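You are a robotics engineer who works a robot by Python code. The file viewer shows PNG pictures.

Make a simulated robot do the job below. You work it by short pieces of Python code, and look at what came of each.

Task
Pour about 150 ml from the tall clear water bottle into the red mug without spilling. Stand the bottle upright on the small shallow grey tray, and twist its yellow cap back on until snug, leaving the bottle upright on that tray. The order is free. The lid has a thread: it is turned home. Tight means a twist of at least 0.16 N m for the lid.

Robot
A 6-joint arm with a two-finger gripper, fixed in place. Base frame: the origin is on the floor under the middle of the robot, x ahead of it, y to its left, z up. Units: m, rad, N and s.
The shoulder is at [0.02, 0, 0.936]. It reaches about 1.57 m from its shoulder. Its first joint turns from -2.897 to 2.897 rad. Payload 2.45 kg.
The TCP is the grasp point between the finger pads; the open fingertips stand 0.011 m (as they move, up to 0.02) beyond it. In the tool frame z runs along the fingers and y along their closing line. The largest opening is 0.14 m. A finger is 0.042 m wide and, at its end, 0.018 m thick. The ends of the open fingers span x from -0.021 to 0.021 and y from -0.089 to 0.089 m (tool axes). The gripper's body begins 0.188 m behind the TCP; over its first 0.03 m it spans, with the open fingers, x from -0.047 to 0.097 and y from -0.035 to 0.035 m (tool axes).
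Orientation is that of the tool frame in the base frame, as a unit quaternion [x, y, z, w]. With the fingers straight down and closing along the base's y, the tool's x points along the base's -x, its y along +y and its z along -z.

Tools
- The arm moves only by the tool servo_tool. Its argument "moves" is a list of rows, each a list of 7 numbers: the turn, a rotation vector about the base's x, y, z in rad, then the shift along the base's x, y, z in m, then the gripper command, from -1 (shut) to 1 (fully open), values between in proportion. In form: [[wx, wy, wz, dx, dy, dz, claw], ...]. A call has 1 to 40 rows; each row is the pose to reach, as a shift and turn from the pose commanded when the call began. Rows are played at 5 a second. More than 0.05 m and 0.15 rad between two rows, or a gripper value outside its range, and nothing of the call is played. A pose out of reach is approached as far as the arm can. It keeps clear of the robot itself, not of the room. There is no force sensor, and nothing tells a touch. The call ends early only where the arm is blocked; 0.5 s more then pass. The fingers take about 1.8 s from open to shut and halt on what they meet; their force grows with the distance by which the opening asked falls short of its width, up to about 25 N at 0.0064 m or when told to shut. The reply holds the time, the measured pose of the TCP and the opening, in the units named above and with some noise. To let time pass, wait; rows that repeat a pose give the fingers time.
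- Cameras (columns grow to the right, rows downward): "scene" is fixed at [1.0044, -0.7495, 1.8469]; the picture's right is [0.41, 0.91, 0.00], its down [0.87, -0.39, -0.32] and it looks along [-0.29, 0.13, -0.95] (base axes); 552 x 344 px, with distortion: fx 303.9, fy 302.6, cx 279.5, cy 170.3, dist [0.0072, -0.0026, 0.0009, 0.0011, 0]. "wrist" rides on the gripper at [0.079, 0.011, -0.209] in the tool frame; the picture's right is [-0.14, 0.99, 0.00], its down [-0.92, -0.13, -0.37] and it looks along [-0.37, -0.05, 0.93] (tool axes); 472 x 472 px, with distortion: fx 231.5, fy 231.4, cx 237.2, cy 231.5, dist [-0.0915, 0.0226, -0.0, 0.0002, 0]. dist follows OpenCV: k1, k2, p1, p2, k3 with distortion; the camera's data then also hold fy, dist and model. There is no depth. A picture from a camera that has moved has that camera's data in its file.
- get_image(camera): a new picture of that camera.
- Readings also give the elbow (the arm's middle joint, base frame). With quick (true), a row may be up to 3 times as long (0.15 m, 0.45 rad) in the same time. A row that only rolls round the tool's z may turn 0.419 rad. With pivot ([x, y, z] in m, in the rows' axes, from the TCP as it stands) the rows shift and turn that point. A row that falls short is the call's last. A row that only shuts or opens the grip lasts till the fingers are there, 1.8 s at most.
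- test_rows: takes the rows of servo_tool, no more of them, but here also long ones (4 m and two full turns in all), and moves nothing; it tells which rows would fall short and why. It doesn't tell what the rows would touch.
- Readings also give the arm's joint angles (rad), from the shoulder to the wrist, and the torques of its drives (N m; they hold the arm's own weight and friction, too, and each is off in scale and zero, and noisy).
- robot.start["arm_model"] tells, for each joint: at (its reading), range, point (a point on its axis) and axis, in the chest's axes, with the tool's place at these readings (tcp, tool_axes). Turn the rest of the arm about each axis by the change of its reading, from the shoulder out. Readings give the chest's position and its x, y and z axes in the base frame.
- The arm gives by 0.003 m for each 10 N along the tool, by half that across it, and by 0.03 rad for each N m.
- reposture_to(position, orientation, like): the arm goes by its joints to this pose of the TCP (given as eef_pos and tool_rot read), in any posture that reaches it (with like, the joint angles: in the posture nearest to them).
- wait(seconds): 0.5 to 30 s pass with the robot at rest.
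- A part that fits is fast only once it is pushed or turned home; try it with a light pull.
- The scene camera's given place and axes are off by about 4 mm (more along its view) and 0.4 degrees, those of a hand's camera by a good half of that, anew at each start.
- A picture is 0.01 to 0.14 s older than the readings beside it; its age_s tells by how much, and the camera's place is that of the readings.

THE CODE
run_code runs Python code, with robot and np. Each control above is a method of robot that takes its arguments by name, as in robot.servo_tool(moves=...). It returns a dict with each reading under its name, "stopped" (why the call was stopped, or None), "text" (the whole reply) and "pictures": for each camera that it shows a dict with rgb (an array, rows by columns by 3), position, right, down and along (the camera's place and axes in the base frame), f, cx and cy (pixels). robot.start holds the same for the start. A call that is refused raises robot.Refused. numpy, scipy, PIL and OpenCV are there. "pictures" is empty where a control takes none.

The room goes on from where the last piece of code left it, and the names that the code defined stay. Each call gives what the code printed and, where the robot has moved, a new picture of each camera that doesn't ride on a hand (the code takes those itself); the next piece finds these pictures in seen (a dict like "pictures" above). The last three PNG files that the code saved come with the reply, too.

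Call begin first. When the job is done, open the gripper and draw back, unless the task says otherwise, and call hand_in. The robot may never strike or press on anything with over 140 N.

Request:
begin()

```text
The code runs in /workdir/runs/start0.
time: 0.0
eef_pos: [0.6142, -0.324, 1.1753]
tool_rot: [0.0, 1.0, 0.0, 0.0]
width: 0.1401
joint angles: [0.499, 0.131, 0.0, 1.761, -0.002, 1.248, -0.499]
joint torques: [-2.25, -36.18, 0.64, -21.59, 0.76, 0.04, -0.19]
elbow: [0.1411, -0.0661, 1.624]
chest position: [-0.0011, -0.0008, 0.9359]
chest axes: [[1.0, 0.0002, -0.0001], [-0.0002, 1.0, 0.0], [0.0001, 0.0, 1.0]]
at 0 s; pictures: scene
```

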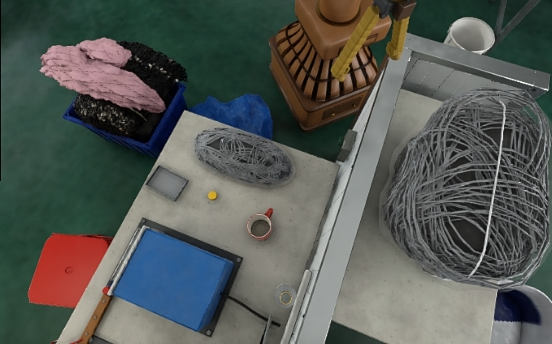

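```python
import json
from PIL import Image
for k,v in robot.start.items():
    if k not in('pictures',): print(k, v)
for k,p in robot.start['pictures'].items():
    print(k,{a:b for a,b in p.items() if a!='rgb'})
def save(p,name,s=3,box=None):
    im=Image.fromarray(p['rgb'])
    if box: im=im.crop(box)
    im=im.resize((int(im.width*s),int(im.height*s)),Image.BICUBIC); im.save(name)
r=robot.get_image(camera='scene'); save(r['pictures']['scene'],'s.png')
S0=r['pictures']['scene']
r=robot.get_image(camera='wrist'); save(r['pictures']['wrist'],'w.png',2)
W0=r['pictures']['wrist']
print({a:b for a,b in W0.items() if a!='rgb'})
print(r['text'])
```

```text
stopped None
text time: 0.0
eef_pos: [0.6142, -0.324, 1.1753]
tool_rot: [0.0, 1.0, 0.0, 0.0]
width: 0.1401
joint angles: [0.499, 0.131, 0.0, 1.761, -0.002, 1.248, -0.499]
joint torques: [-2.25, -36.18, 0.64, -21.59, 0.76, 0.04, -0.19]
elbow: [0.1411, -0.0661, 1.624]
chest position: [-0.0011, -0.0008, 0.9359]
chest axes: [[1.0, 0.0002, -0.0001], [-0.0002, 1.0, 0.0], [0.0001, 0.0, 1.0]]
time 0.0
eef_pos [0.6142, -0.324, 1.1753]
tool_rot [0.0, 1.0, 0.0, 0.0]
width 0.1401
joint angles [0.499, 0.131, 0.0, 1.761, -0.002, 1.248, -0.499]
joint torques [-2.25, -36.18, 0.64, -21.59, 0.76, 0.04, -0.19]
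elbow [0.1411, -0.0661, 1.624]
chest position [-0.0011, -0.0008, 0.9359]
chest axes [[1.0, 0.0002, -0.0001], [-0.0002, 1.0, 0.0], [0.0001, 0.0, 1.0]]
arm_model {'at': [0.49864, 0.1316, 0.0, 1.76139, -0.00087, 1.24756, -0.49829], 'range': [[-2.86234, 2.86234], [-1.46608, 2.05949], [0.0, 0.0], [0.03491, 2.56563], [-2.86234, 2.86234], [-2.00713, 2.00713], [-3.00197, 3.00197]], 'point': [[0.02, 0.0, -0.2169], [0.0199, 0.0, 0.0003], [0.0441, -0.0132, 0.2085], [0.1424, -0.0667, 0.6879], [0.3024, -0.1538, 0.6778], [0.614, -0.3235, 0.5594], [0.614, -0.3236, 0.4894]], 'axis': [[0.0001, 0.0, -1.0], [0.4783, 0.8782, 0.0], [0.0, 0.0, 0.0], [0.4783, 0.8782, 0.0], [0.833, -0.4537, -0.3166], [0.478, 0.8784, -0.0009], [0.0006, -0.0013, -1.0]], 'slides': [False, False, False, False, False, False, False], 'tcp': [0.6142, -0.3239, 0.2394], 'tool_axes': [[-1.0, 0.0001, -0.0006], [0.0001, 1.0, -0.0013], [0.0006, -0.0013, -1.0]]}
scene {'position': array([ 1.0044, -0.7495,  1.8469]), 'right': array([0.4083, 0.9129, 0.    ]), 'down': array([ 0.8664, -0.3875, -0.3151]), 'along': array([-0.2876,  0.1286, -0.9491]), 'f': 303.9, 'cx': 279.5, 'cy': 170.3, 'fy': 302.6, 'dist': array([ 0.0072, -0.0026,  0.0009,  0.0011,  0.    ]), 'model': 'radial', 'age_s': 0.074}
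wrist {'position': array([ 0.5358, -0.3115,  1.3838]), 'right': array([ 1.367e-01,  9.906e-01, -6.000e-04]), 'down': array([ 0.9209, -0.1269,  0.3685]), 'along': array([ 0.365 , -0.0509, -0.9296]), 'f': 231.5, 'cx': 237.2, 'cy': 231.5, 'fy': 231.4, 'dist': array([-0.0915,  0.0226, -0.    ,  0.0002,  0.    ]), 'model': 'radial', 'age_s': 0.044}
{'position': array([ 0.5358, -0.3115,  1.3838]), 'right': array([ 1.367e-01,  9.906e-01, -6.000e-04]), 'down': array([ 0.9209, -0.1269,  0.3685]), 'along': array([ 0.365 , -0.0509, -0.9296]), 'f': 231.5, 'cx': 237.2, 'cy': 231.5, 'fy': 231.4, 'dist': array([-0.0915,  0.0226, -0.    ,  0.0002,  0.    ]), 'model': 'radial', 'age_s': 0.044}
taken
at 0 s; pictures: s.png, w.png
```

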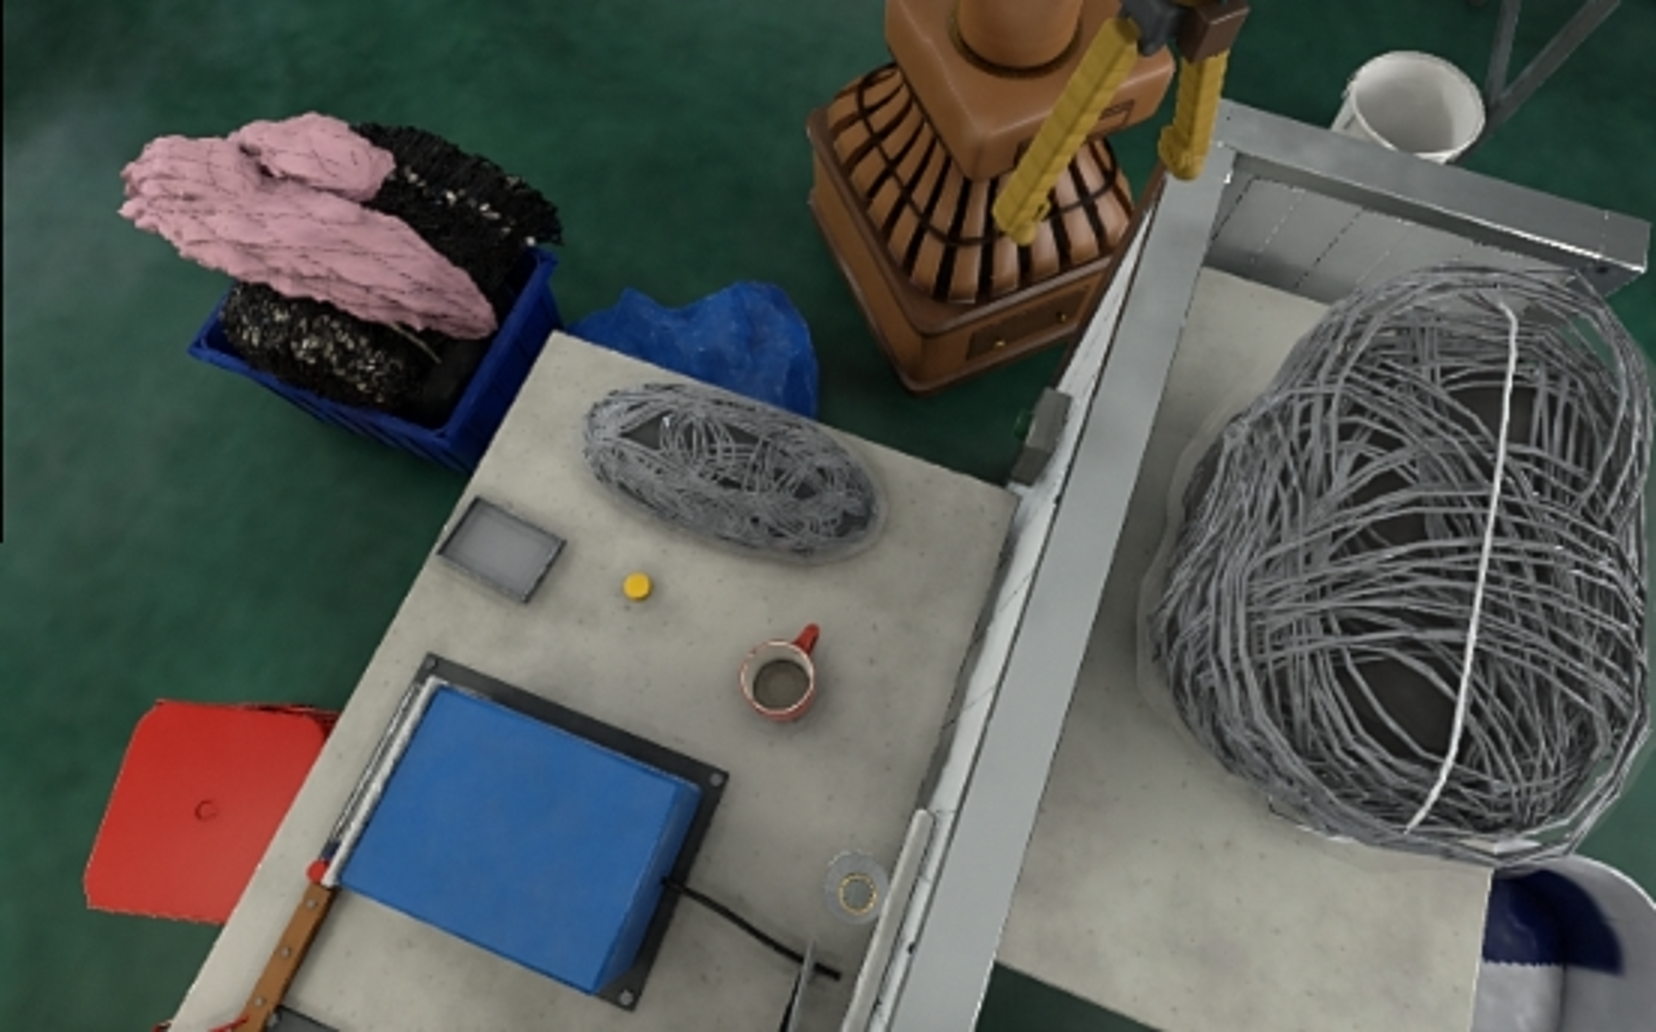

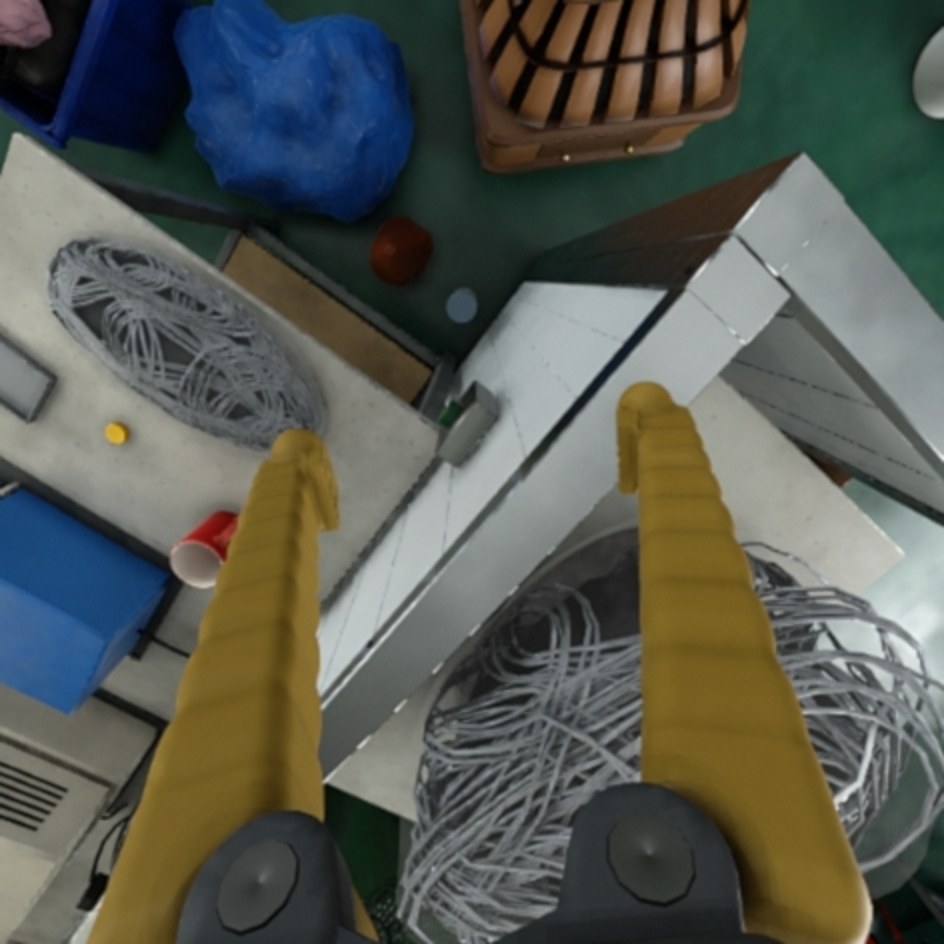

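```python
import cv2
from scipy.spatial.transform import Rotation as Rot
np.set_printoptions(precision=4,suppress=True,linewidth=150)
def Kof(p): return np.array([[p['f'],0,p['cx']],[0,p.get('fy',p['f']),p['cy']],[0,0,1.]])
def Rof(p): return np.array([p['right'],p['down'],p['along']])
def ray(p,u,v):
    x=cv2.undistortPointsIter(np.array([[[u,v]]],float),Kof(p),np.array(p['dist'],float),None,None,(3,50,1e-9))[0,0]
    d=Rof(p).T@np.array([x[0],x[1],1]); return np.array(p['position']),d/np.linalg.norm(d)
def onz(p,u,v,z):
    o,d=ray(p,u,v); return o+d*(z-o[2])/d[2]
def proj(p,X):
    X=np.atleast_2d(np.array(X,float)); c=(X-p['position'])@Rof(p).T
    return cv2.projectPoints(c.reshape(-1,1,3),np.zeros(3),np.zeros(3),Kof(p),np.array(p['dist'],float))[0].reshape(-1,2)
def tri(*obs):
    A=np.zeros((3,3));b=np.zeros(3);rs=[]
    for p,u,v in obs:
        o,d=ray(p,u,v);M=np.eye(3)-np.outer(d,d);A+=M;b+=M@o;rs.append((o,M))
    X=np.linalg.solve(A,b);return X,np.array([np.linalg.norm(M@(X-o)) for o,M in rs])
def T(s,w): return tri((S0,(s[0]+.5)/3-.5,(s[1]+.5)/3-.5),(W0,(w[0]+.5)/2-.5,(w[1]+.5)/2-.5))
print('cap',T((637,585),(116,433)))
print('table corner',T((556,332),(15,133)))
print('tray corner',T((566,541),(55,377)))
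print('tray corner2',T((527,602),(32,422)))
print('mug',T((778,678),(199,563)))
print('wall top corner',T((1228,100),(804,153)))
print('wall top in corner',T((1232,152),(787,293)))
print('blue box',T((600,992),(72,712)))
print('table corner wall',T((1015,492),(443,432)))
save(S0,'s.png',8,(230,220,350,344))
```

```text
cap (array([ 0.6598, -0.8673,  0.7604]), array([0.0006, 0.0006]))
table corner (array([ 0.2744, -0.8478,  0.7494]), array([0.0035, 0.0035]))
tray corner (array([ 0.567 , -0.9301,  0.7554]), array([0.0023, 0.0023]))
tray corner2 (array([ 0.6241, -0.9973,  0.7591]), array([0.0012, 0.0012]))
mug (array([ 0.8474, -0.7538,  0.8413]), array([0.0006, 0.0006]))
wall top corner (array([ 0.4772, -0.0457,  1.0082]), array([0.0128, 0.0128]))
wall top in corner (array([ 0.5672, -0.1   ,  1.0559]), array([0.0024, 0.0024]))
blue box (array([ 1.0542, -1.0176,  0.9065]), array([0.0034, 0.0034]))
table corner wall (array([ 0.7349, -0.3842,  0.74  ]), array([0.0025, 0.0025]))
at 0 s; pictures: s.png
```

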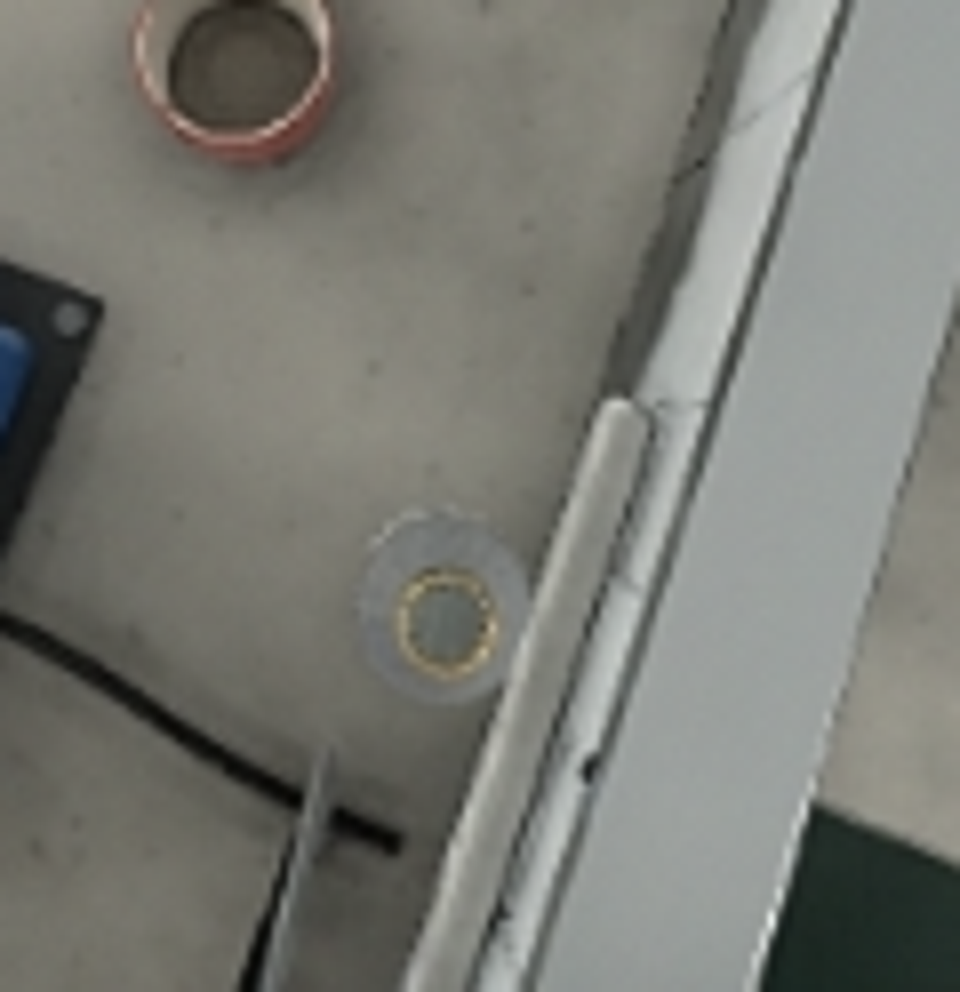

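```python
A=np.array([1,-1,0])/np.sqrt(2); B=np.array([1,1,0])/np.sqrt(2); Z=np.array([0,0,1.])
def abz(a,b,z): return a*A+b*B+z*Z
def toab(X): X=np.array(X); return np.stack([X@A,X@B,X@Z],-1)
class St: pass
st=St(); st.p=np.array([0.6142,-0.324,1.1753]); st.R=Rot.from_quat([0,1,0,0]); st.g=1.0; st.last=None
def report(r):
    st.last=r
    p=np.array(r['eef_pos']);R=Rot.from_quat(r['tool_rot'])
    print('t',r['time'],'abz',toab(p),'err',(p-st.p),'rerr',(R*st.R.inv()).as_rotvec(),'w',r['width'],'stopped',r['stopped'])
def play(poses,quiet=False,**kw):
    # poses: list of (p,R,g) absolute
    r=None
    for i in range(0,len(poses),40):
        ch=poses[i:i+40]
        rows=[list(map(float,list((R*st.R.inv()).as_rotvec())+list(p-st.p)+[g])) for p,R,g in ch]
        r=robot.servo_tool(moves=rows,**kw)
        st.p,st.R,st.g=np.array(ch[-1][0]),ch[-1][1],ch[-1][2]
        st.last=r
        if r['stopped']:
            print('STOPPED',r['text']); report(r)
            st.p=np.array(r['eef_pos']);st.R=Rot.from_quat(r['tool_rot']); raise RuntimeError('stopped')
    if not quiet: report(r)
    return r
def path(p0,R0,p1,R1,g,v=0.03,w=0.1,smooth=True):
    d=np.linalg.norm(p1-p0); rv=(R1*R0.inv()).as_rotvec(); an=np.linalg.norm(rv)
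    n=max(1,int(np.ceil(max(d/v,an/w)*(1.5 if smooth else 1)-1e-9)))
    out=[]
    for i in range(1,n+1):
        s=i/n
        if smooth: s=s*s*(3-2*s)
        out.append((p0+(p1-p0)*s,Rot.from_rotvec(rv*s)*R0,g))
    return out
def go(p=None,R=None,g=None,v=0.04,w=0.12,smooth=True,quiet=False):
    p=st.p if p is None else np.array(p,float); R=st.R if R is None else R; g=st.g if g is None else g
    return play(path(st.p,st.R,p,R,g,v,w,smooth),quiet)
def Rtool(yaw,pitch,roll=0):
    # yaw from A (deg, ccw), pitch: 90 = fingers down, 0 = horizontal (camera on top)
    base=Rot.from_quat([0,1,0,0])
    return Rot.from_euler('z',np.radians(yaw-45))*Rot.from_euler('y',-np.radians(90-pitch))*base*Rot.from_euler('z',np.radians(roll))
def shot(c='wrist',name=None,s=2,box=None):
    p=robot.get_image(camera=c)['pictures'][c]
    if name: save(p,name,s,box)
    return p
print(Rtool(0,0).as_matrix())
go(st.p+[0,0,0.1])
go(abz(0.95,-0.02,1.27),Rtool(0,90))
W1=shot('wrist','w.png')
print(st.last['text'])
```

```text
[[-0.      0.7071  0.7071]
 [ 0.      0.7071 -0.7071]
 [-1.      0.     -0.    ]]
t 1.3 abz [0.6636 0.2074 1.273 ] err [ 0.0017  0.0014 -0.0023] rerr [ 0.    -0.002  0.   ] w 0.1401 stopped None
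t 4.6 abz [ 0.9503 -0.0193  1.2699] err [ 0.0007  0.0003 -0.0001] rerr [0.     0.     0.0014] w 0.1401 stopped None
time: 4.6
eef_pos: [0.6583, -0.6856, 1.2699]
tool_rot: [0.382, 0.924, 0.0, 0.0]
width: 0.1401
joint angles: [0.822, 0.518, 0.0, 1.011, 0.002, 1.611, -0.037]
joint torques: [-2.41, -66.57, 0.81, -22.02, 0.77, 0.08, -0.18]
elbow: [0.2856, -0.2852, 1.5197]
joints allow a turn about the tool's z of: [2.967, -2.967]
chest position: [-0.0011, -0.0009, 0.9359]
chest axes: [[1.0, 0.0002, -0.0001], [-0.0002, 1.0, 0.0001], [0.0001, -0.0001, 1.0]]
at 5 s; pictures: scene, w.png
```

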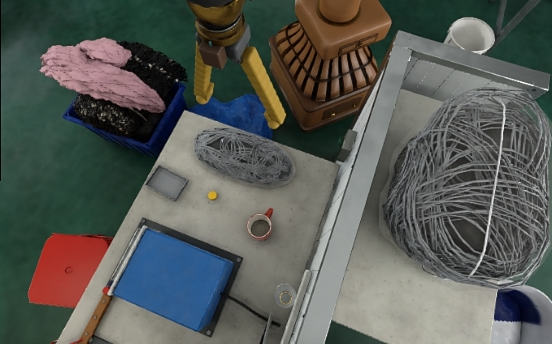

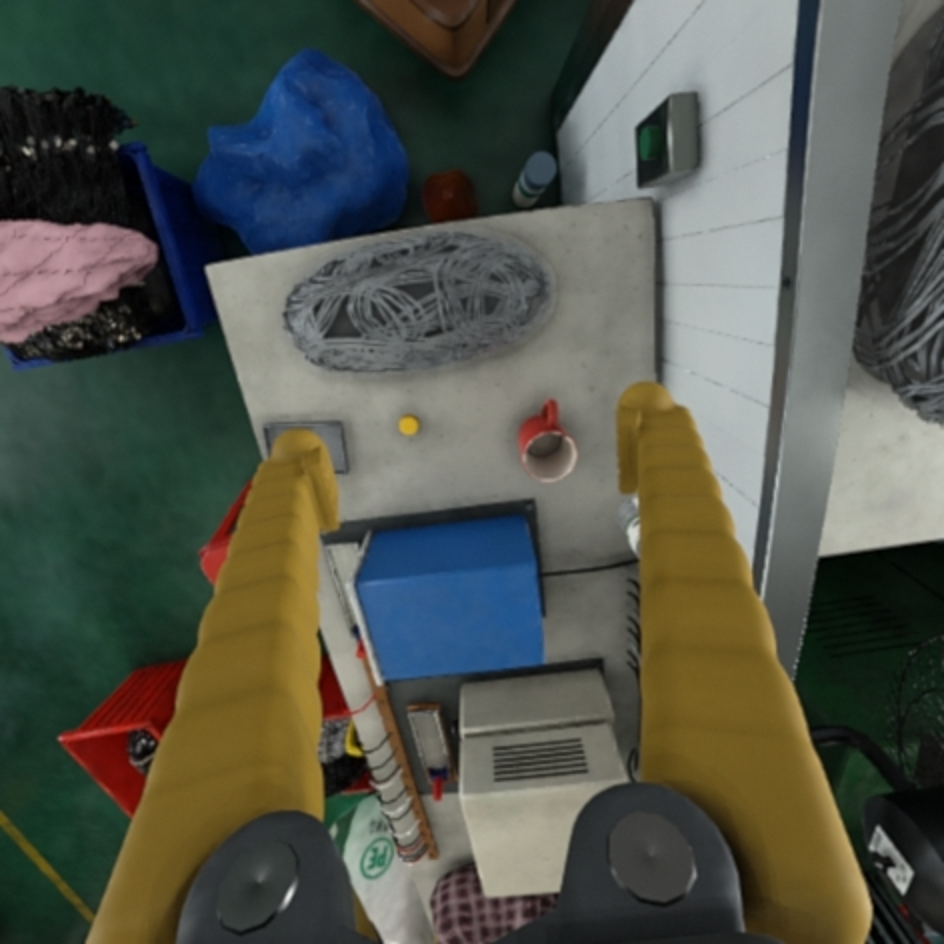

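```python
go(abz(1.08,0.04,1.15),Rtool(10,60))
W2=shot('wrist','w.png')
print(st.last['text'])
```

```text
t 6.5 abz [1.0788 0.04   1.148 ] err [-0.0009  0.0008 -0.002 ] rerr [ 0.0009  0.0013 -0.0032] w 0.1401 stopped None
time: 6.5
eef_pos: [0.7911, -0.7346, 1.148]
tool_rot: [0.292, 0.921, -0.078, 0.246]
width: 0.1401
joint angles: [0.787, 0.482, 0.0, 1.372, 0.122, 0.777, -0.237]
joint torques: [-1.78, -64.13, 1.09, -23.05, 0.92, -0.64, -0.14]
elbow: [0.2791, -0.2606, 1.5322]
joints allow a turn about the tool's z of: [3.142, -2.618]
chest position: [-0.0011, -0.0009, 0.9359]
chest axes: [[1.0, 0.0002, -0.0001], [-0.0002, 1.0, 0.0001], [0.0001, -0.0001, 1.0]]
at 6 s; pictures: scene, w.png
```

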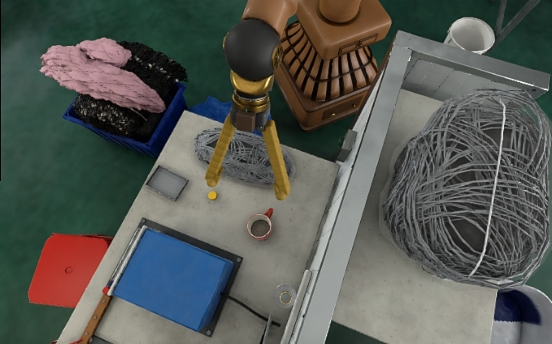

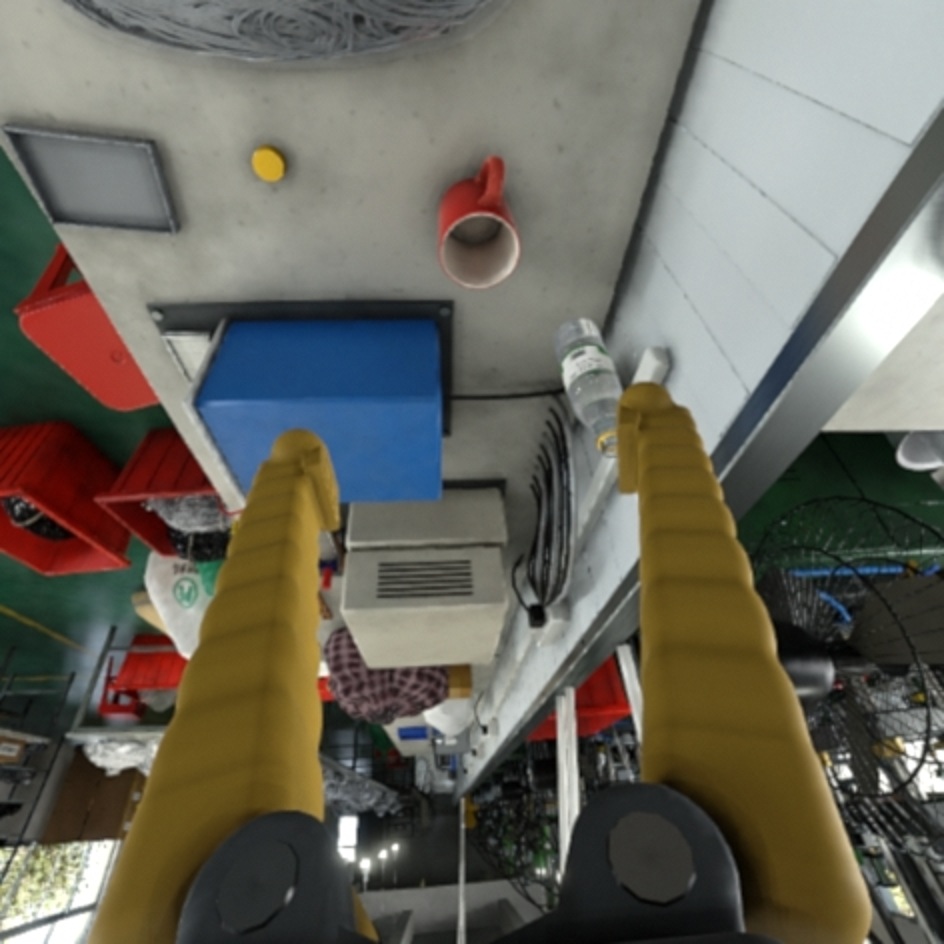

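```python
go(abz(1.17,0.07,1.03),Rtool(20,50))
W3=shot('wrist','w.png')
im=Image.open('w.png').rotate(180); im.save('w.png')
save(W2,'w2.png',6,(200,60,360,260))
print(st.last['text'])
```

```text
t 8.1 abz [1.17   0.0704 1.029 ] err [ 0.0003  0.0002 -0.001 ] rerr [-0.0031  0.0067 -0.0051] w 0.1401 stopped None
time: 8.1
eef_pos: [0.8771, -0.7776, 1.029]
tool_rot: [0.205, 0.918, -0.077, 0.331]
width: 0.1401
joint angles: [0.798, 0.623, 0.0, 1.408, 0.485, 0.494, -0.717]
joint torques: [-1.26, -70.83, 0.79, -22.09, 1.08, -0.75, -0.16]
elbow: [0.3324, -0.3237, 1.4771]
joints allow a turn about the tool's z of: [3.665, -2.269]
chest position: [-0.0011, -0.0009, 0.9359]
chest axes: [[1.0, 0.0002, -0.0001], [-0.0002, 1.0, 0.0001], [0.0001, -0.0001, 1.0]]
at 8 s; pictures: scene, w.png, w2.png
```

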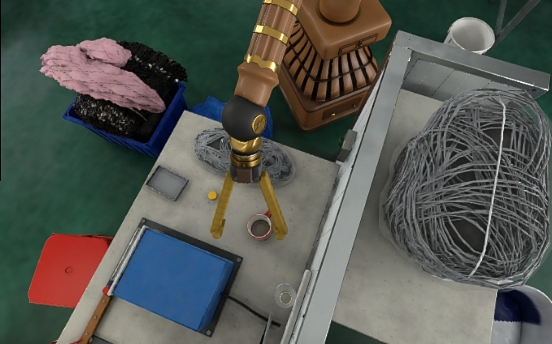

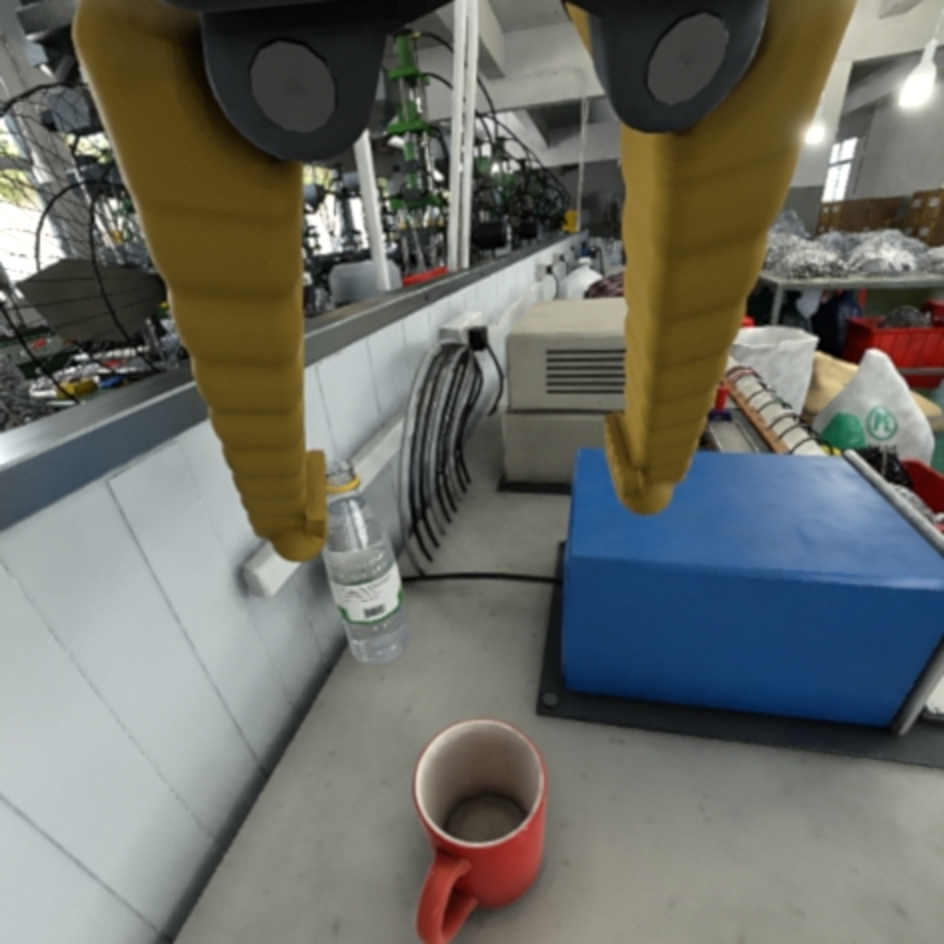

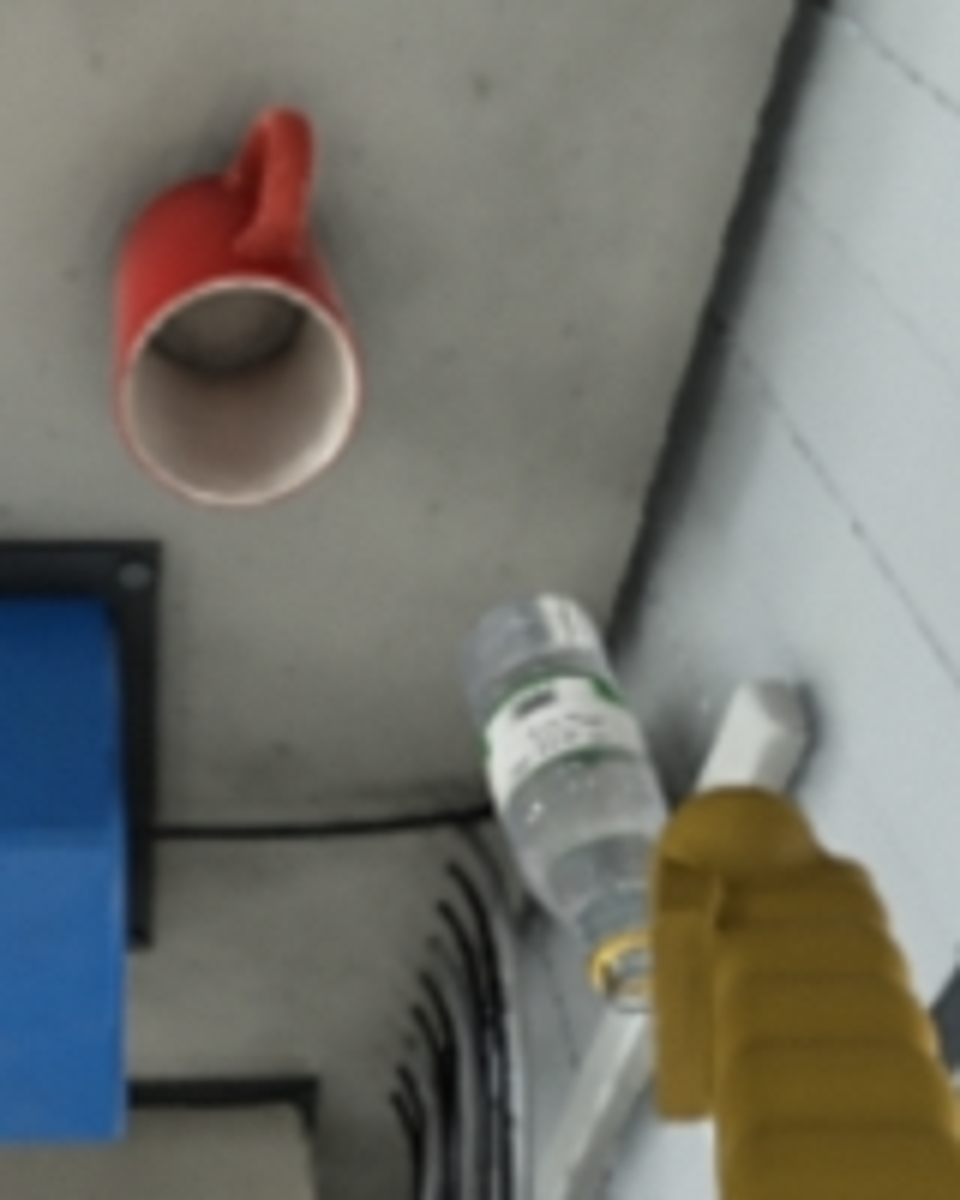

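```python
def saveup(p,name,s=2,box=None):
    # rotated by 180; box in rotated px coordinates
    im=Image.fromarray(p['rgb']).rotate(180)
    if box: im=im.crop(box)
    im.resize((int(im.width*s),int(im.height*s)),Image.BICUBIC).save(name)
go(abz(1.24,0.12,1.01),Rtool(25,52))
robot.wait(seconds=0.5)
W4=shot(); saveup(W4,'w.png'); saveup(W4,'w2.png',6,(160,200,320,380))
print(st.last['text'])
```

```text
t 9.5 abz [1.2397 0.1198 1.011 ] err [-0.0004  0.0001  0.001 ] rerr [-0.0002  0.0011 -0.0019] w 0.1401 stopped None
time: 9.5
eef_pos: [0.9613, -0.7919, 1.011]
tool_rot: [0.165, 0.931, -0.057, 0.32]
width: 0.1401
joint angles: [0.764, 0.757, 0.0, 1.176, 0.433, 0.632, -0.689]
joint torques: [-1.51, -80.9, 0.93, -22.38, 1.13, -0.6, -0.07]
elbow: [0.3928, -0.3589, 1.4108]
joints allow a turn about the tool's z of: [3.665, -2.269]
chest position: [-0.0011, -0.0009, 0.9359]
chest axes: [[1.0, 0.0002, -0.0001], [-0.0002, 1.0, 0.0001], [0.0001, -0.0001, 1.0]]
at 10 s; pictures: scene, w.png, w2.png
```

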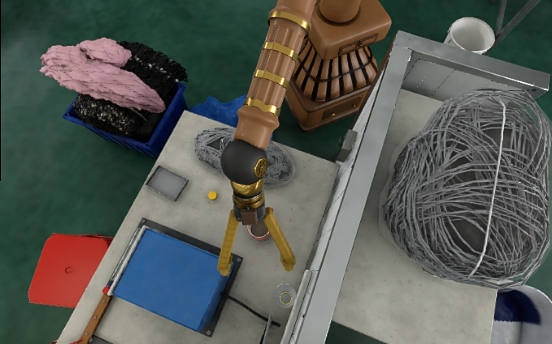

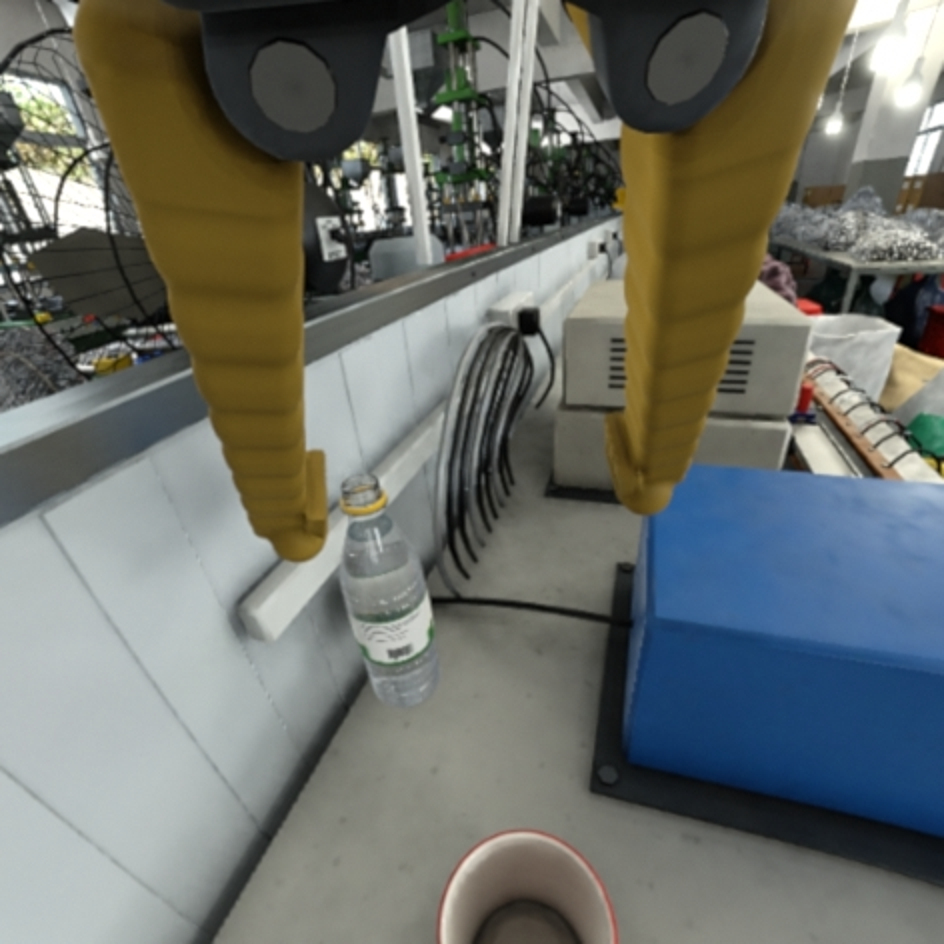

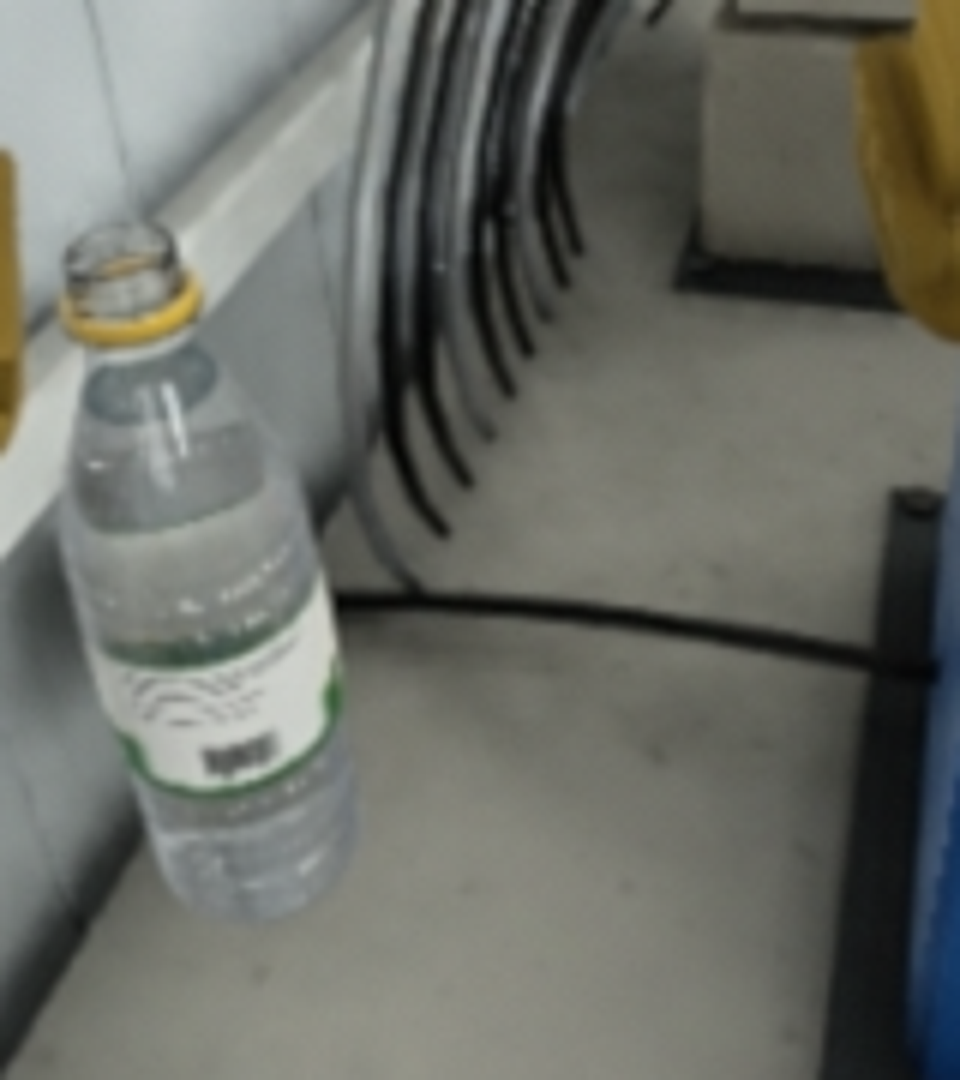

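```python
def U(p,x,y,s=2,o=(0,0)):  # from rotated display
    return (p,471-((x+.5)/s-.5+o[0]),471-((y+.5)/s-.5+o[1]))
def N(p,x,y,s=2,o=(0,0)):
    return (p,(x+.5)/s-.5+o[0],(y+.5)/s-.5+o[1])
def pt(n,*obs):
    X,e=tri(*obs); print(n,toab(X),e); return X
ring=pt('ring',N(S0,447,624,8,(230,220)),U(W4,131,303,6,(160,200)))
pt('top',N(S0,448,627,8,(230,220)),U(W4,120,250,6,(160,200)))
pt('duct top end',N(S0,620,402,8,(230,220)),U(W4,245,605),U(W3,250,568),N(W2,765,715,6,(200,60)))
pt('duct corner low',U(W4,272,642),U(W3,268,598),N(W2,738,685,6,(200,60)))
pt('screw',U(W4,607,774),U(W3,550,699),N(W2,134,574,6,(200,60)),N(S0,68,318,8,(230,220)))
pt('plate corner',U(W4,590,792),U(W3,537,713),N(W2,161,542,6,(200,60)))
pt('blue top corner',U(W4,652,620),U(W3,570,556),N(W2,442,398))
pt('mug rim',U(W3,481,783),N(W2,240,392,6,(200,60)),N(W1,549,455))
pt('cap',N(W2,267,164),N(W1,408,425),N(S0,637,585,3))
pt('tray c1',N(W2,154,141),N(W1,343,422),N(S0,566,541,3))
pt('tray c2',N(W2,177,232),N(W1,349,473),N(S0,527,602,3))
pt('tray c3',N(W2,3,127),N(W1,264,424),N(S0,477,496,3))
pt('tray c4',N(W2,53,223),N(S0,438,555,3))
pt('wall seam top',U(W4,41,514),U(W3,108,481))
pt('wall seam bot',U(W4,272,840),U(W3,268,778))
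for x,y in [(367,685),(272,842),(213,942)]: print('table edge',toab(onz(*U(W4,x,y),0.75)))
for x,y in [(250,920),(150,840),(355,800)]: print('bottle base',toab(onz(*U(W4,x,y,6,(160,200)),0.75)))
```

```text
ring [1.297  0.2221 0.952 ] [0.0029 0.0029]
top [1.297  0.2219 0.9669] [0.0027 0.0027]
duct top end [1.203  0.2561 0.9272] [0.0069 0.0059 0.0038 0.0073]
duct corner low [1.1987 0.2478 0.9045] [0.0003 0.0017 0.0016]
screw [1.2546 0.0359 0.7551] [0.0021 0.0014 0.0011 0.003 ]
plate corner [1.2297 0.0471 0.7692] [0.0004 0.0009 0.001 ]
blue top corner [1.2514 0.0271 0.9274] [0.0009 0.0027 0.0031]
mug rim [1.1171 0.0661 0.8623] [0.0011 0.0021 0.001 ]
cap [ 1.0781 -0.148   0.75  ] [0.0013 0.0022 0.0013]
tray c1 [ 1.0575 -0.256   0.747 ] [0.0009 0.0025 0.0017]
tray c2 [ 1.1457 -0.2639  0.7564] [0.0024 0.0025 0.0009]
tray c3 [ 1.0432 -0.3892  0.751 ] [0.0037 0.0042 0.0018]
tray c4 [ 1.1319 -0.3944  0.7605] [0.0022 0.0022]
wall seam top [1.1406 0.2694 1.0388] [0.0005 0.0005]
wall seam bot [1.1387 0.2669 0.7432] [0.0009 0.0009]
table edge [1.277  0.2583 0.75  ]
table edge [1.1364 0.2612 0.75  ]
table edge [1.0771 0.2615 0.75  ]
bottle base [1.2663 0.2153 0.75  ]
bottle base [1.283  0.2587 0.75  ]
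bottle base [1.3151 0.2006 0.75  ]
at 10 s; pictures: none, as the robot has not moved
```

```python
views=[]
def view(name=None):
    r=robot.wait(seconds=0.5)
    p=shot(); p['tp']=np.array(r['eef_pos']); p['tR']=Rot.from_quat(r['tool_rot']); p['cp']=st.p.copy(); p['cR']=st.R; p['q']=r['joint angles']
    views.append(p)
    if name: save(p,name,2)
    return p
go(abz(1.13,0.05,1.0),Rtool(10,65),quiet=True); view()
go(abz(1.12,0.06,0.95),Rtool(0,85),quiet=True); view('a.png')
go(abz(1.10,-0.05,0.98),Rtool(45,85),quiet=True); view()
go(abz(1.08,-0.12,0.97),Rtool(90,90),quiet=True); view()
go(abz(1.08,-0.15,0.95),Rtool(140,90),quiet=True); view()
go(abz(1.08,-0.15,0.92),Rtool(0,90),quiet=True); view('b.png')
go(abz(1.08,-0.2,0.95),Rtool(-60,90),quiet=True); view()
go(abz(1.08,-0.25,0.95),Rtool(-130,90),quiet=True); view()
go(abz(1.09,-0.32,0.92),Rtool(0,90),quiet=True); view('c.png')
for p in views:
    print(p['tp']-p['cp'],(p['tR']*p['cR'].inv()).as_rotvec(), p['tR'].inv().apply(p['position']-p['tp']), p['tR'].inv().apply(p['along']))
print(st.last['text'])
```

```text
[0.0009 0.001  0.0008] [ 0.0024  0.     -0.0005] [ 0.0792  0.0111 -0.2073] [-0.3673 -0.0498  0.9287]
[-0.0009 -0.0012  0.0018] [-0.0029 -0.0003 -0.0013] [ 0.0784  0.0128 -0.2085] [-0.3643 -0.0491  0.93  ]
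[ 0.0009  0.0014 -0.0012] [-0.0002  0.0032  0.004 ] [ 0.078   0.0107 -0.2093] [-0.3664 -0.0505  0.929 ]
[ 0.0014  0.0003 -0.0009] [ 0.     -0.     -0.0014] [ 0.0791  0.0102 -0.2089] [-0.3649 -0.0514  0.9297]
[0.0002 0.0002 0.0007] [ 0.0058 -0.0026 -0.001 ] [ 0.0785  0.0102 -0.2084] [-0.3635 -0.0494  0.9303]
[ 0.0007 -0.0004  0.0004] [-0.0003  0.0045  0.004 ] [ 0.0795  0.0132 -0.2085] [-0.3643 -0.0528  0.9297]
[-0.0006 -0.0007 -0.0009] [ 0.0012 -0.0016  0.0036] [ 0.0801  0.012  -0.2089] [-0.3671 -0.0522  0.9288]
[ 0.0001 -0.0014 -0.0005] [-0.     -0.      0.0008] [ 0.0813  0.0093 -0.2085] [-0.3639 -0.0513  0.93  ]
[ 0.0012  0.     -0.0007] [-0.0011  0.0026 -0.0023] [ 0.0791  0.0115 -0.2092] [-0.3651 -0.0482  0.9296]
time: 43.2
eef_pos: [0.5457, -0.997, 0.9191]
tool_rot: [0.383, 0.924, 0.0, -0.001]
width: 0.1401
joint angles: [1.086, 0.909, 0.0, 0.909, -0.003, 1.325, -0.298]
joint torques: [-2.1, -87.91, 0.94, -22.46, 0.83, 0.08, -0.2]
elbow: [0.291, -0.5166, 1.3289]
joints allow a turn about the tool's z of: [3.316, -2.618]
chest position: [-0.0011, -0.001, 0.9359]
chest axes: [[1.0, 0.0002, -0.0001], [-0.0002, 1.0, 0.0002], [0.0001, -0.0002, 1.0]]
at 44 s; pictures: scene, a.png, b.png, c.png
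```

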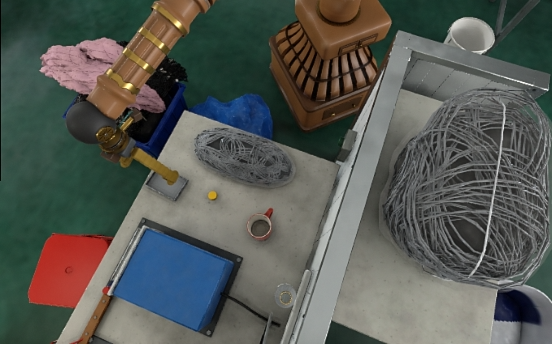

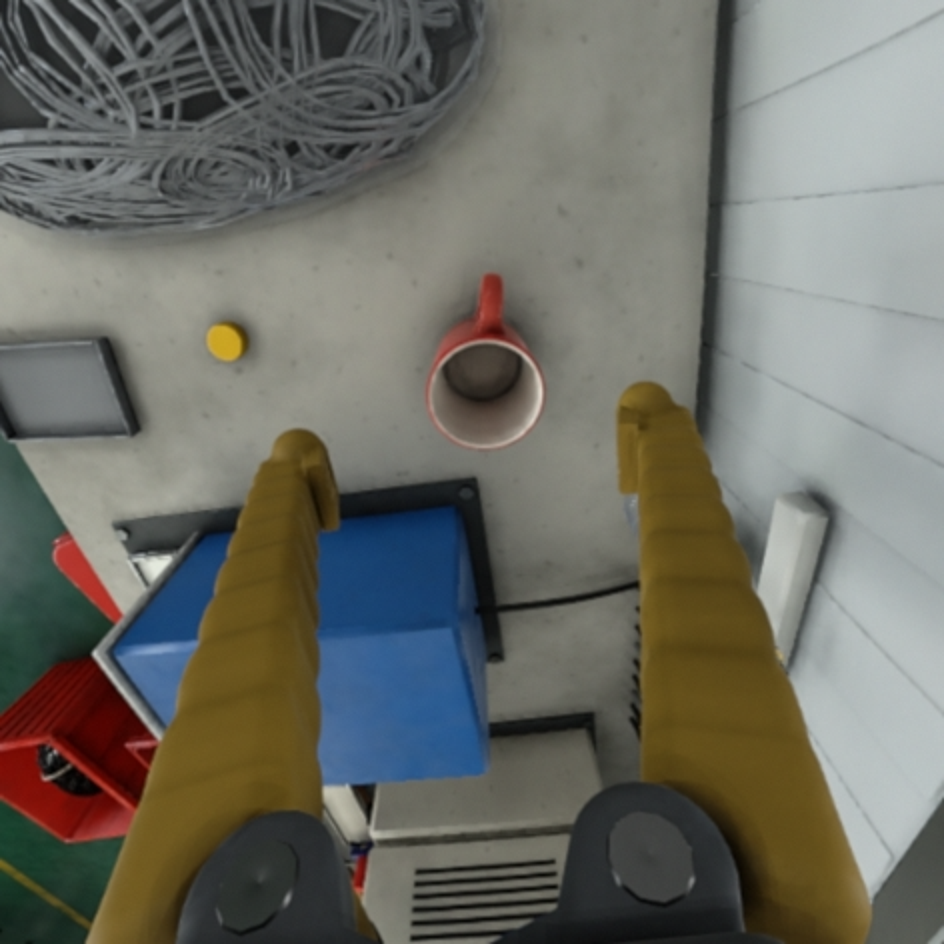

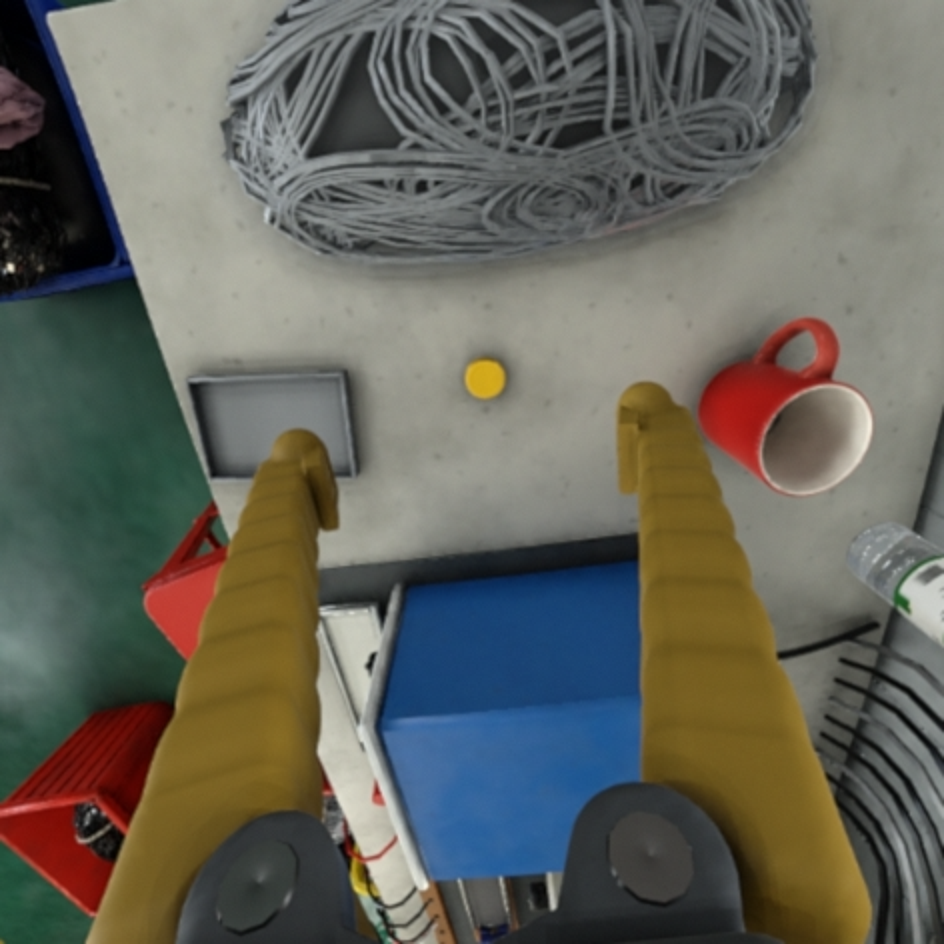

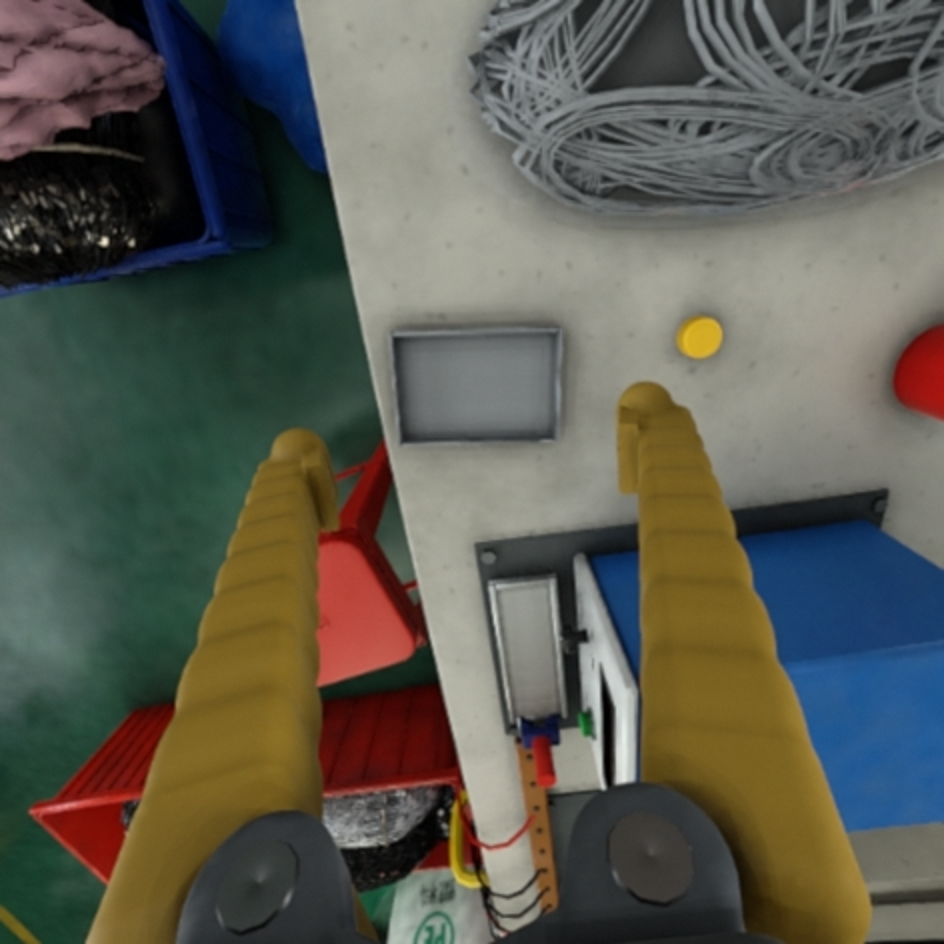

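```python
for i in range(3):
    p=shot(); print(p['position'],p['along'],p['right'])
for p in views:
    print(p['cR'].inv().apply(p['position']-p['cp']), p['cR'].inv().apply(p['along']),p['cR'].inv().apply(p['right']))
allv=[W0,W1,W2,W3,W4]+views
stack=np.array([p['rgb'] for p in allv]).astype(float)
mask=np.ones((472,472),np.uint8)*255
cv2.fillPoly(mask,[np.array([(35,472),(95,310),(132,210),(165,208),(175,265),(166,400),(195,465),(245,465),(285,390),(314,385),(303,190),(335,184),(352,205),(400,340),(445,460),(445,472)])],0)
sift=cv2.SIFT_create(nfeatures=4000,contrastThreshold=0.01)
def feats(p,m=None):
    g=cv2.cvtColor(p['rgb'],cv2.COLOR_RGB2GRAY); g=cv2.resize(g,None,fx=2,fy=2,interpolation=cv2.INTER_CUBIC)
    mm=None if m is None else cv2.resize(m,None,fx=2,fy=2,interpolation=cv2.INTER_NEAREST)
    k,d=sift.detectAndCompute(g,mm)
    return (np.array([q.pt for q in k])-0.25+.5)/2-.5,d
FE=[feats(p,mask) for p in allv]+[feats(S0)]
cams=allv+[S0]
def nrm(p,uv):
    x=cv2.undistortPointsIter(uv.reshape(-1,1,2).astype(float),Kof(p),np.array(p['dist'],float),None,None,(3,50,1e-9))[:,0]
    d=np.c_[x,np.ones(len(x))]; return d/np.linalg.norm(d,axis=1)[:,None]
bf=cv2.BFMatcher(); M=[]
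for i in range(len(cams)):
  for j in range(i+1,len(cams)):
    m=bf.knnMatch(FE[i][1],FE[j][1],k=2); m=[a for a,b in m if a.distance<0.7*b.distance]
    if len(m)<5: continue
    di=nrm(cams[i],FE[i][0][[a.queryIdx for a in m]]); dj=nrm(cams[j],FE[j][0][[a.trainIdx for a in m]])
    wi=di@Rof(cams[i]); wj=dj@Rof(cams[j]); t=cams[j]['position']-cams[i]['position']; t=t/np.linalg.norm(t)
    e=np.einsum('ij,ij->i',np.cross(t,wi),wj)/np.sqrt((np.cross(t,wi)**2).sum(1)+(np.cross(t,wj)**2).sum(1))
    ok=np.abs(e)<0.02
    if ok.sum()>=5: M.append((i,j,di[ok],dj[ok]))
print([(i,j,len(a)) for i,j,a,b in M])
```

```text
[ 0.4986 -0.9326  1.1286] [ 0.221  -0.2938 -0.9299] [ 0.7983  0.6022 -0.0005]
[ 0.4986 -0.9326  1.1286] [ 0.221  -0.2938 -0.9299] [ 0.7983  0.6022 -0.0005]
[ 0.4986 -0.9326  1.1286] [ 0.221  -0.2938 -0.9299] [ 0.7983  0.6022 -0.0005]
[ 0.0783  0.0122 -0.2081] [-0.3659 -0.0488  0.9293] [-0.1373  0.9905 -0.002 ]
[ 0.0785  0.0118 -0.21  ] [-0.3663 -0.0513  0.9291] [-0.1371  0.9905  0.0005]
[ 0.0765  0.0118 -0.2083] [-0.3636 -0.0489  0.9302] [-0.1346  0.9909 -0.0006]
[ 0.0778  0.0096 -0.208 ] [-0.3649 -0.0519  0.9297] [-0.1397  0.9902  0.0005]
[ 0.0794  0.0107 -0.2086] [-0.3686 -0.0526  0.9281] [-0.1392  0.9902  0.0009]
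[ 0.0782  0.0138 -0.2091] [-0.3618 -0.0545  0.9306] [-0.1344  0.9909  0.0057]
[ 0.079   0.0111 -0.2081] [-0.3658 -0.0497  0.9294] [-0.1346  0.9909 -0.0001]
[ 0.0813  0.0107 -0.208 ] [-0.3639 -0.051   0.93  ] [-0.1362  0.9907  0.001 ]
[ 0.078   0.0131 -0.2086] [-0.364  -0.0515  0.9299] [-0.1387  0.9903  0.0005]
[(0, 1, 12), (0, 2, 5), (0, 5, 7), (0, 6, 11), (0, 7, 6), (0, 8, 5), (0, 11, 5), (1, 2, 24), (1, 3, 9), (1, 5, 12), (1, 6, 9), (1, 7, 12), (1, 8, 8), (1, 9, 6), (1, 10, 6), (1, 11, 13), (1, 12, 6), (1, 13, 12), (2, 3, 32), (2, 4, 19), (2, 5, 88), (2, 6, 43), (2, 7, 31), (2, 8, 5), (2, 9, 6), (2, 10, 15), (2, 11, 12), (2, 13, 5), (3, 4, 190), (3, 5, 91), (3, 6, 17), (3, 7, 13), (3, 9, 6), (3, 10, 7), (4, 5, 65), (4, 6, 31), (4, 7, 5), (4, 9, 8), (4, 11, 10), (4, 13, 5), (5, 6, 74), (5, 7, 12), (5, 8, 6), (5, 9, 5), (5, 10, 11), (5, 11, 10), (5, 13, 7), (6, 7, 35), (6, 9, 5), (6, 10, 21), (6, 11, 19), (6, 12, 5), (6, 13, 9), (7, 8, 58), (7, 9, 41), (7, 10, 134), (7, 11, 82), (7, 12, 29), (7, 13, 21), (8, 9, 75), (8, 10, 52), (8, 11, 65), (8, 12, 50), (8, 13, 55), (9, 10, 24), (9, 11, 26), (9, 12, 85), (9, 13, 28), (9, 14, 10), (10, 11, 116), (10, 12, 40), (10, 13, 54), (10, 14, 8), (11, 12, 76), (11, 13, 35), (11, 14, 24), (12, 13, 24), (12, 14, 25)]
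at 44 s; pictures: none, as the robot has not moved
```

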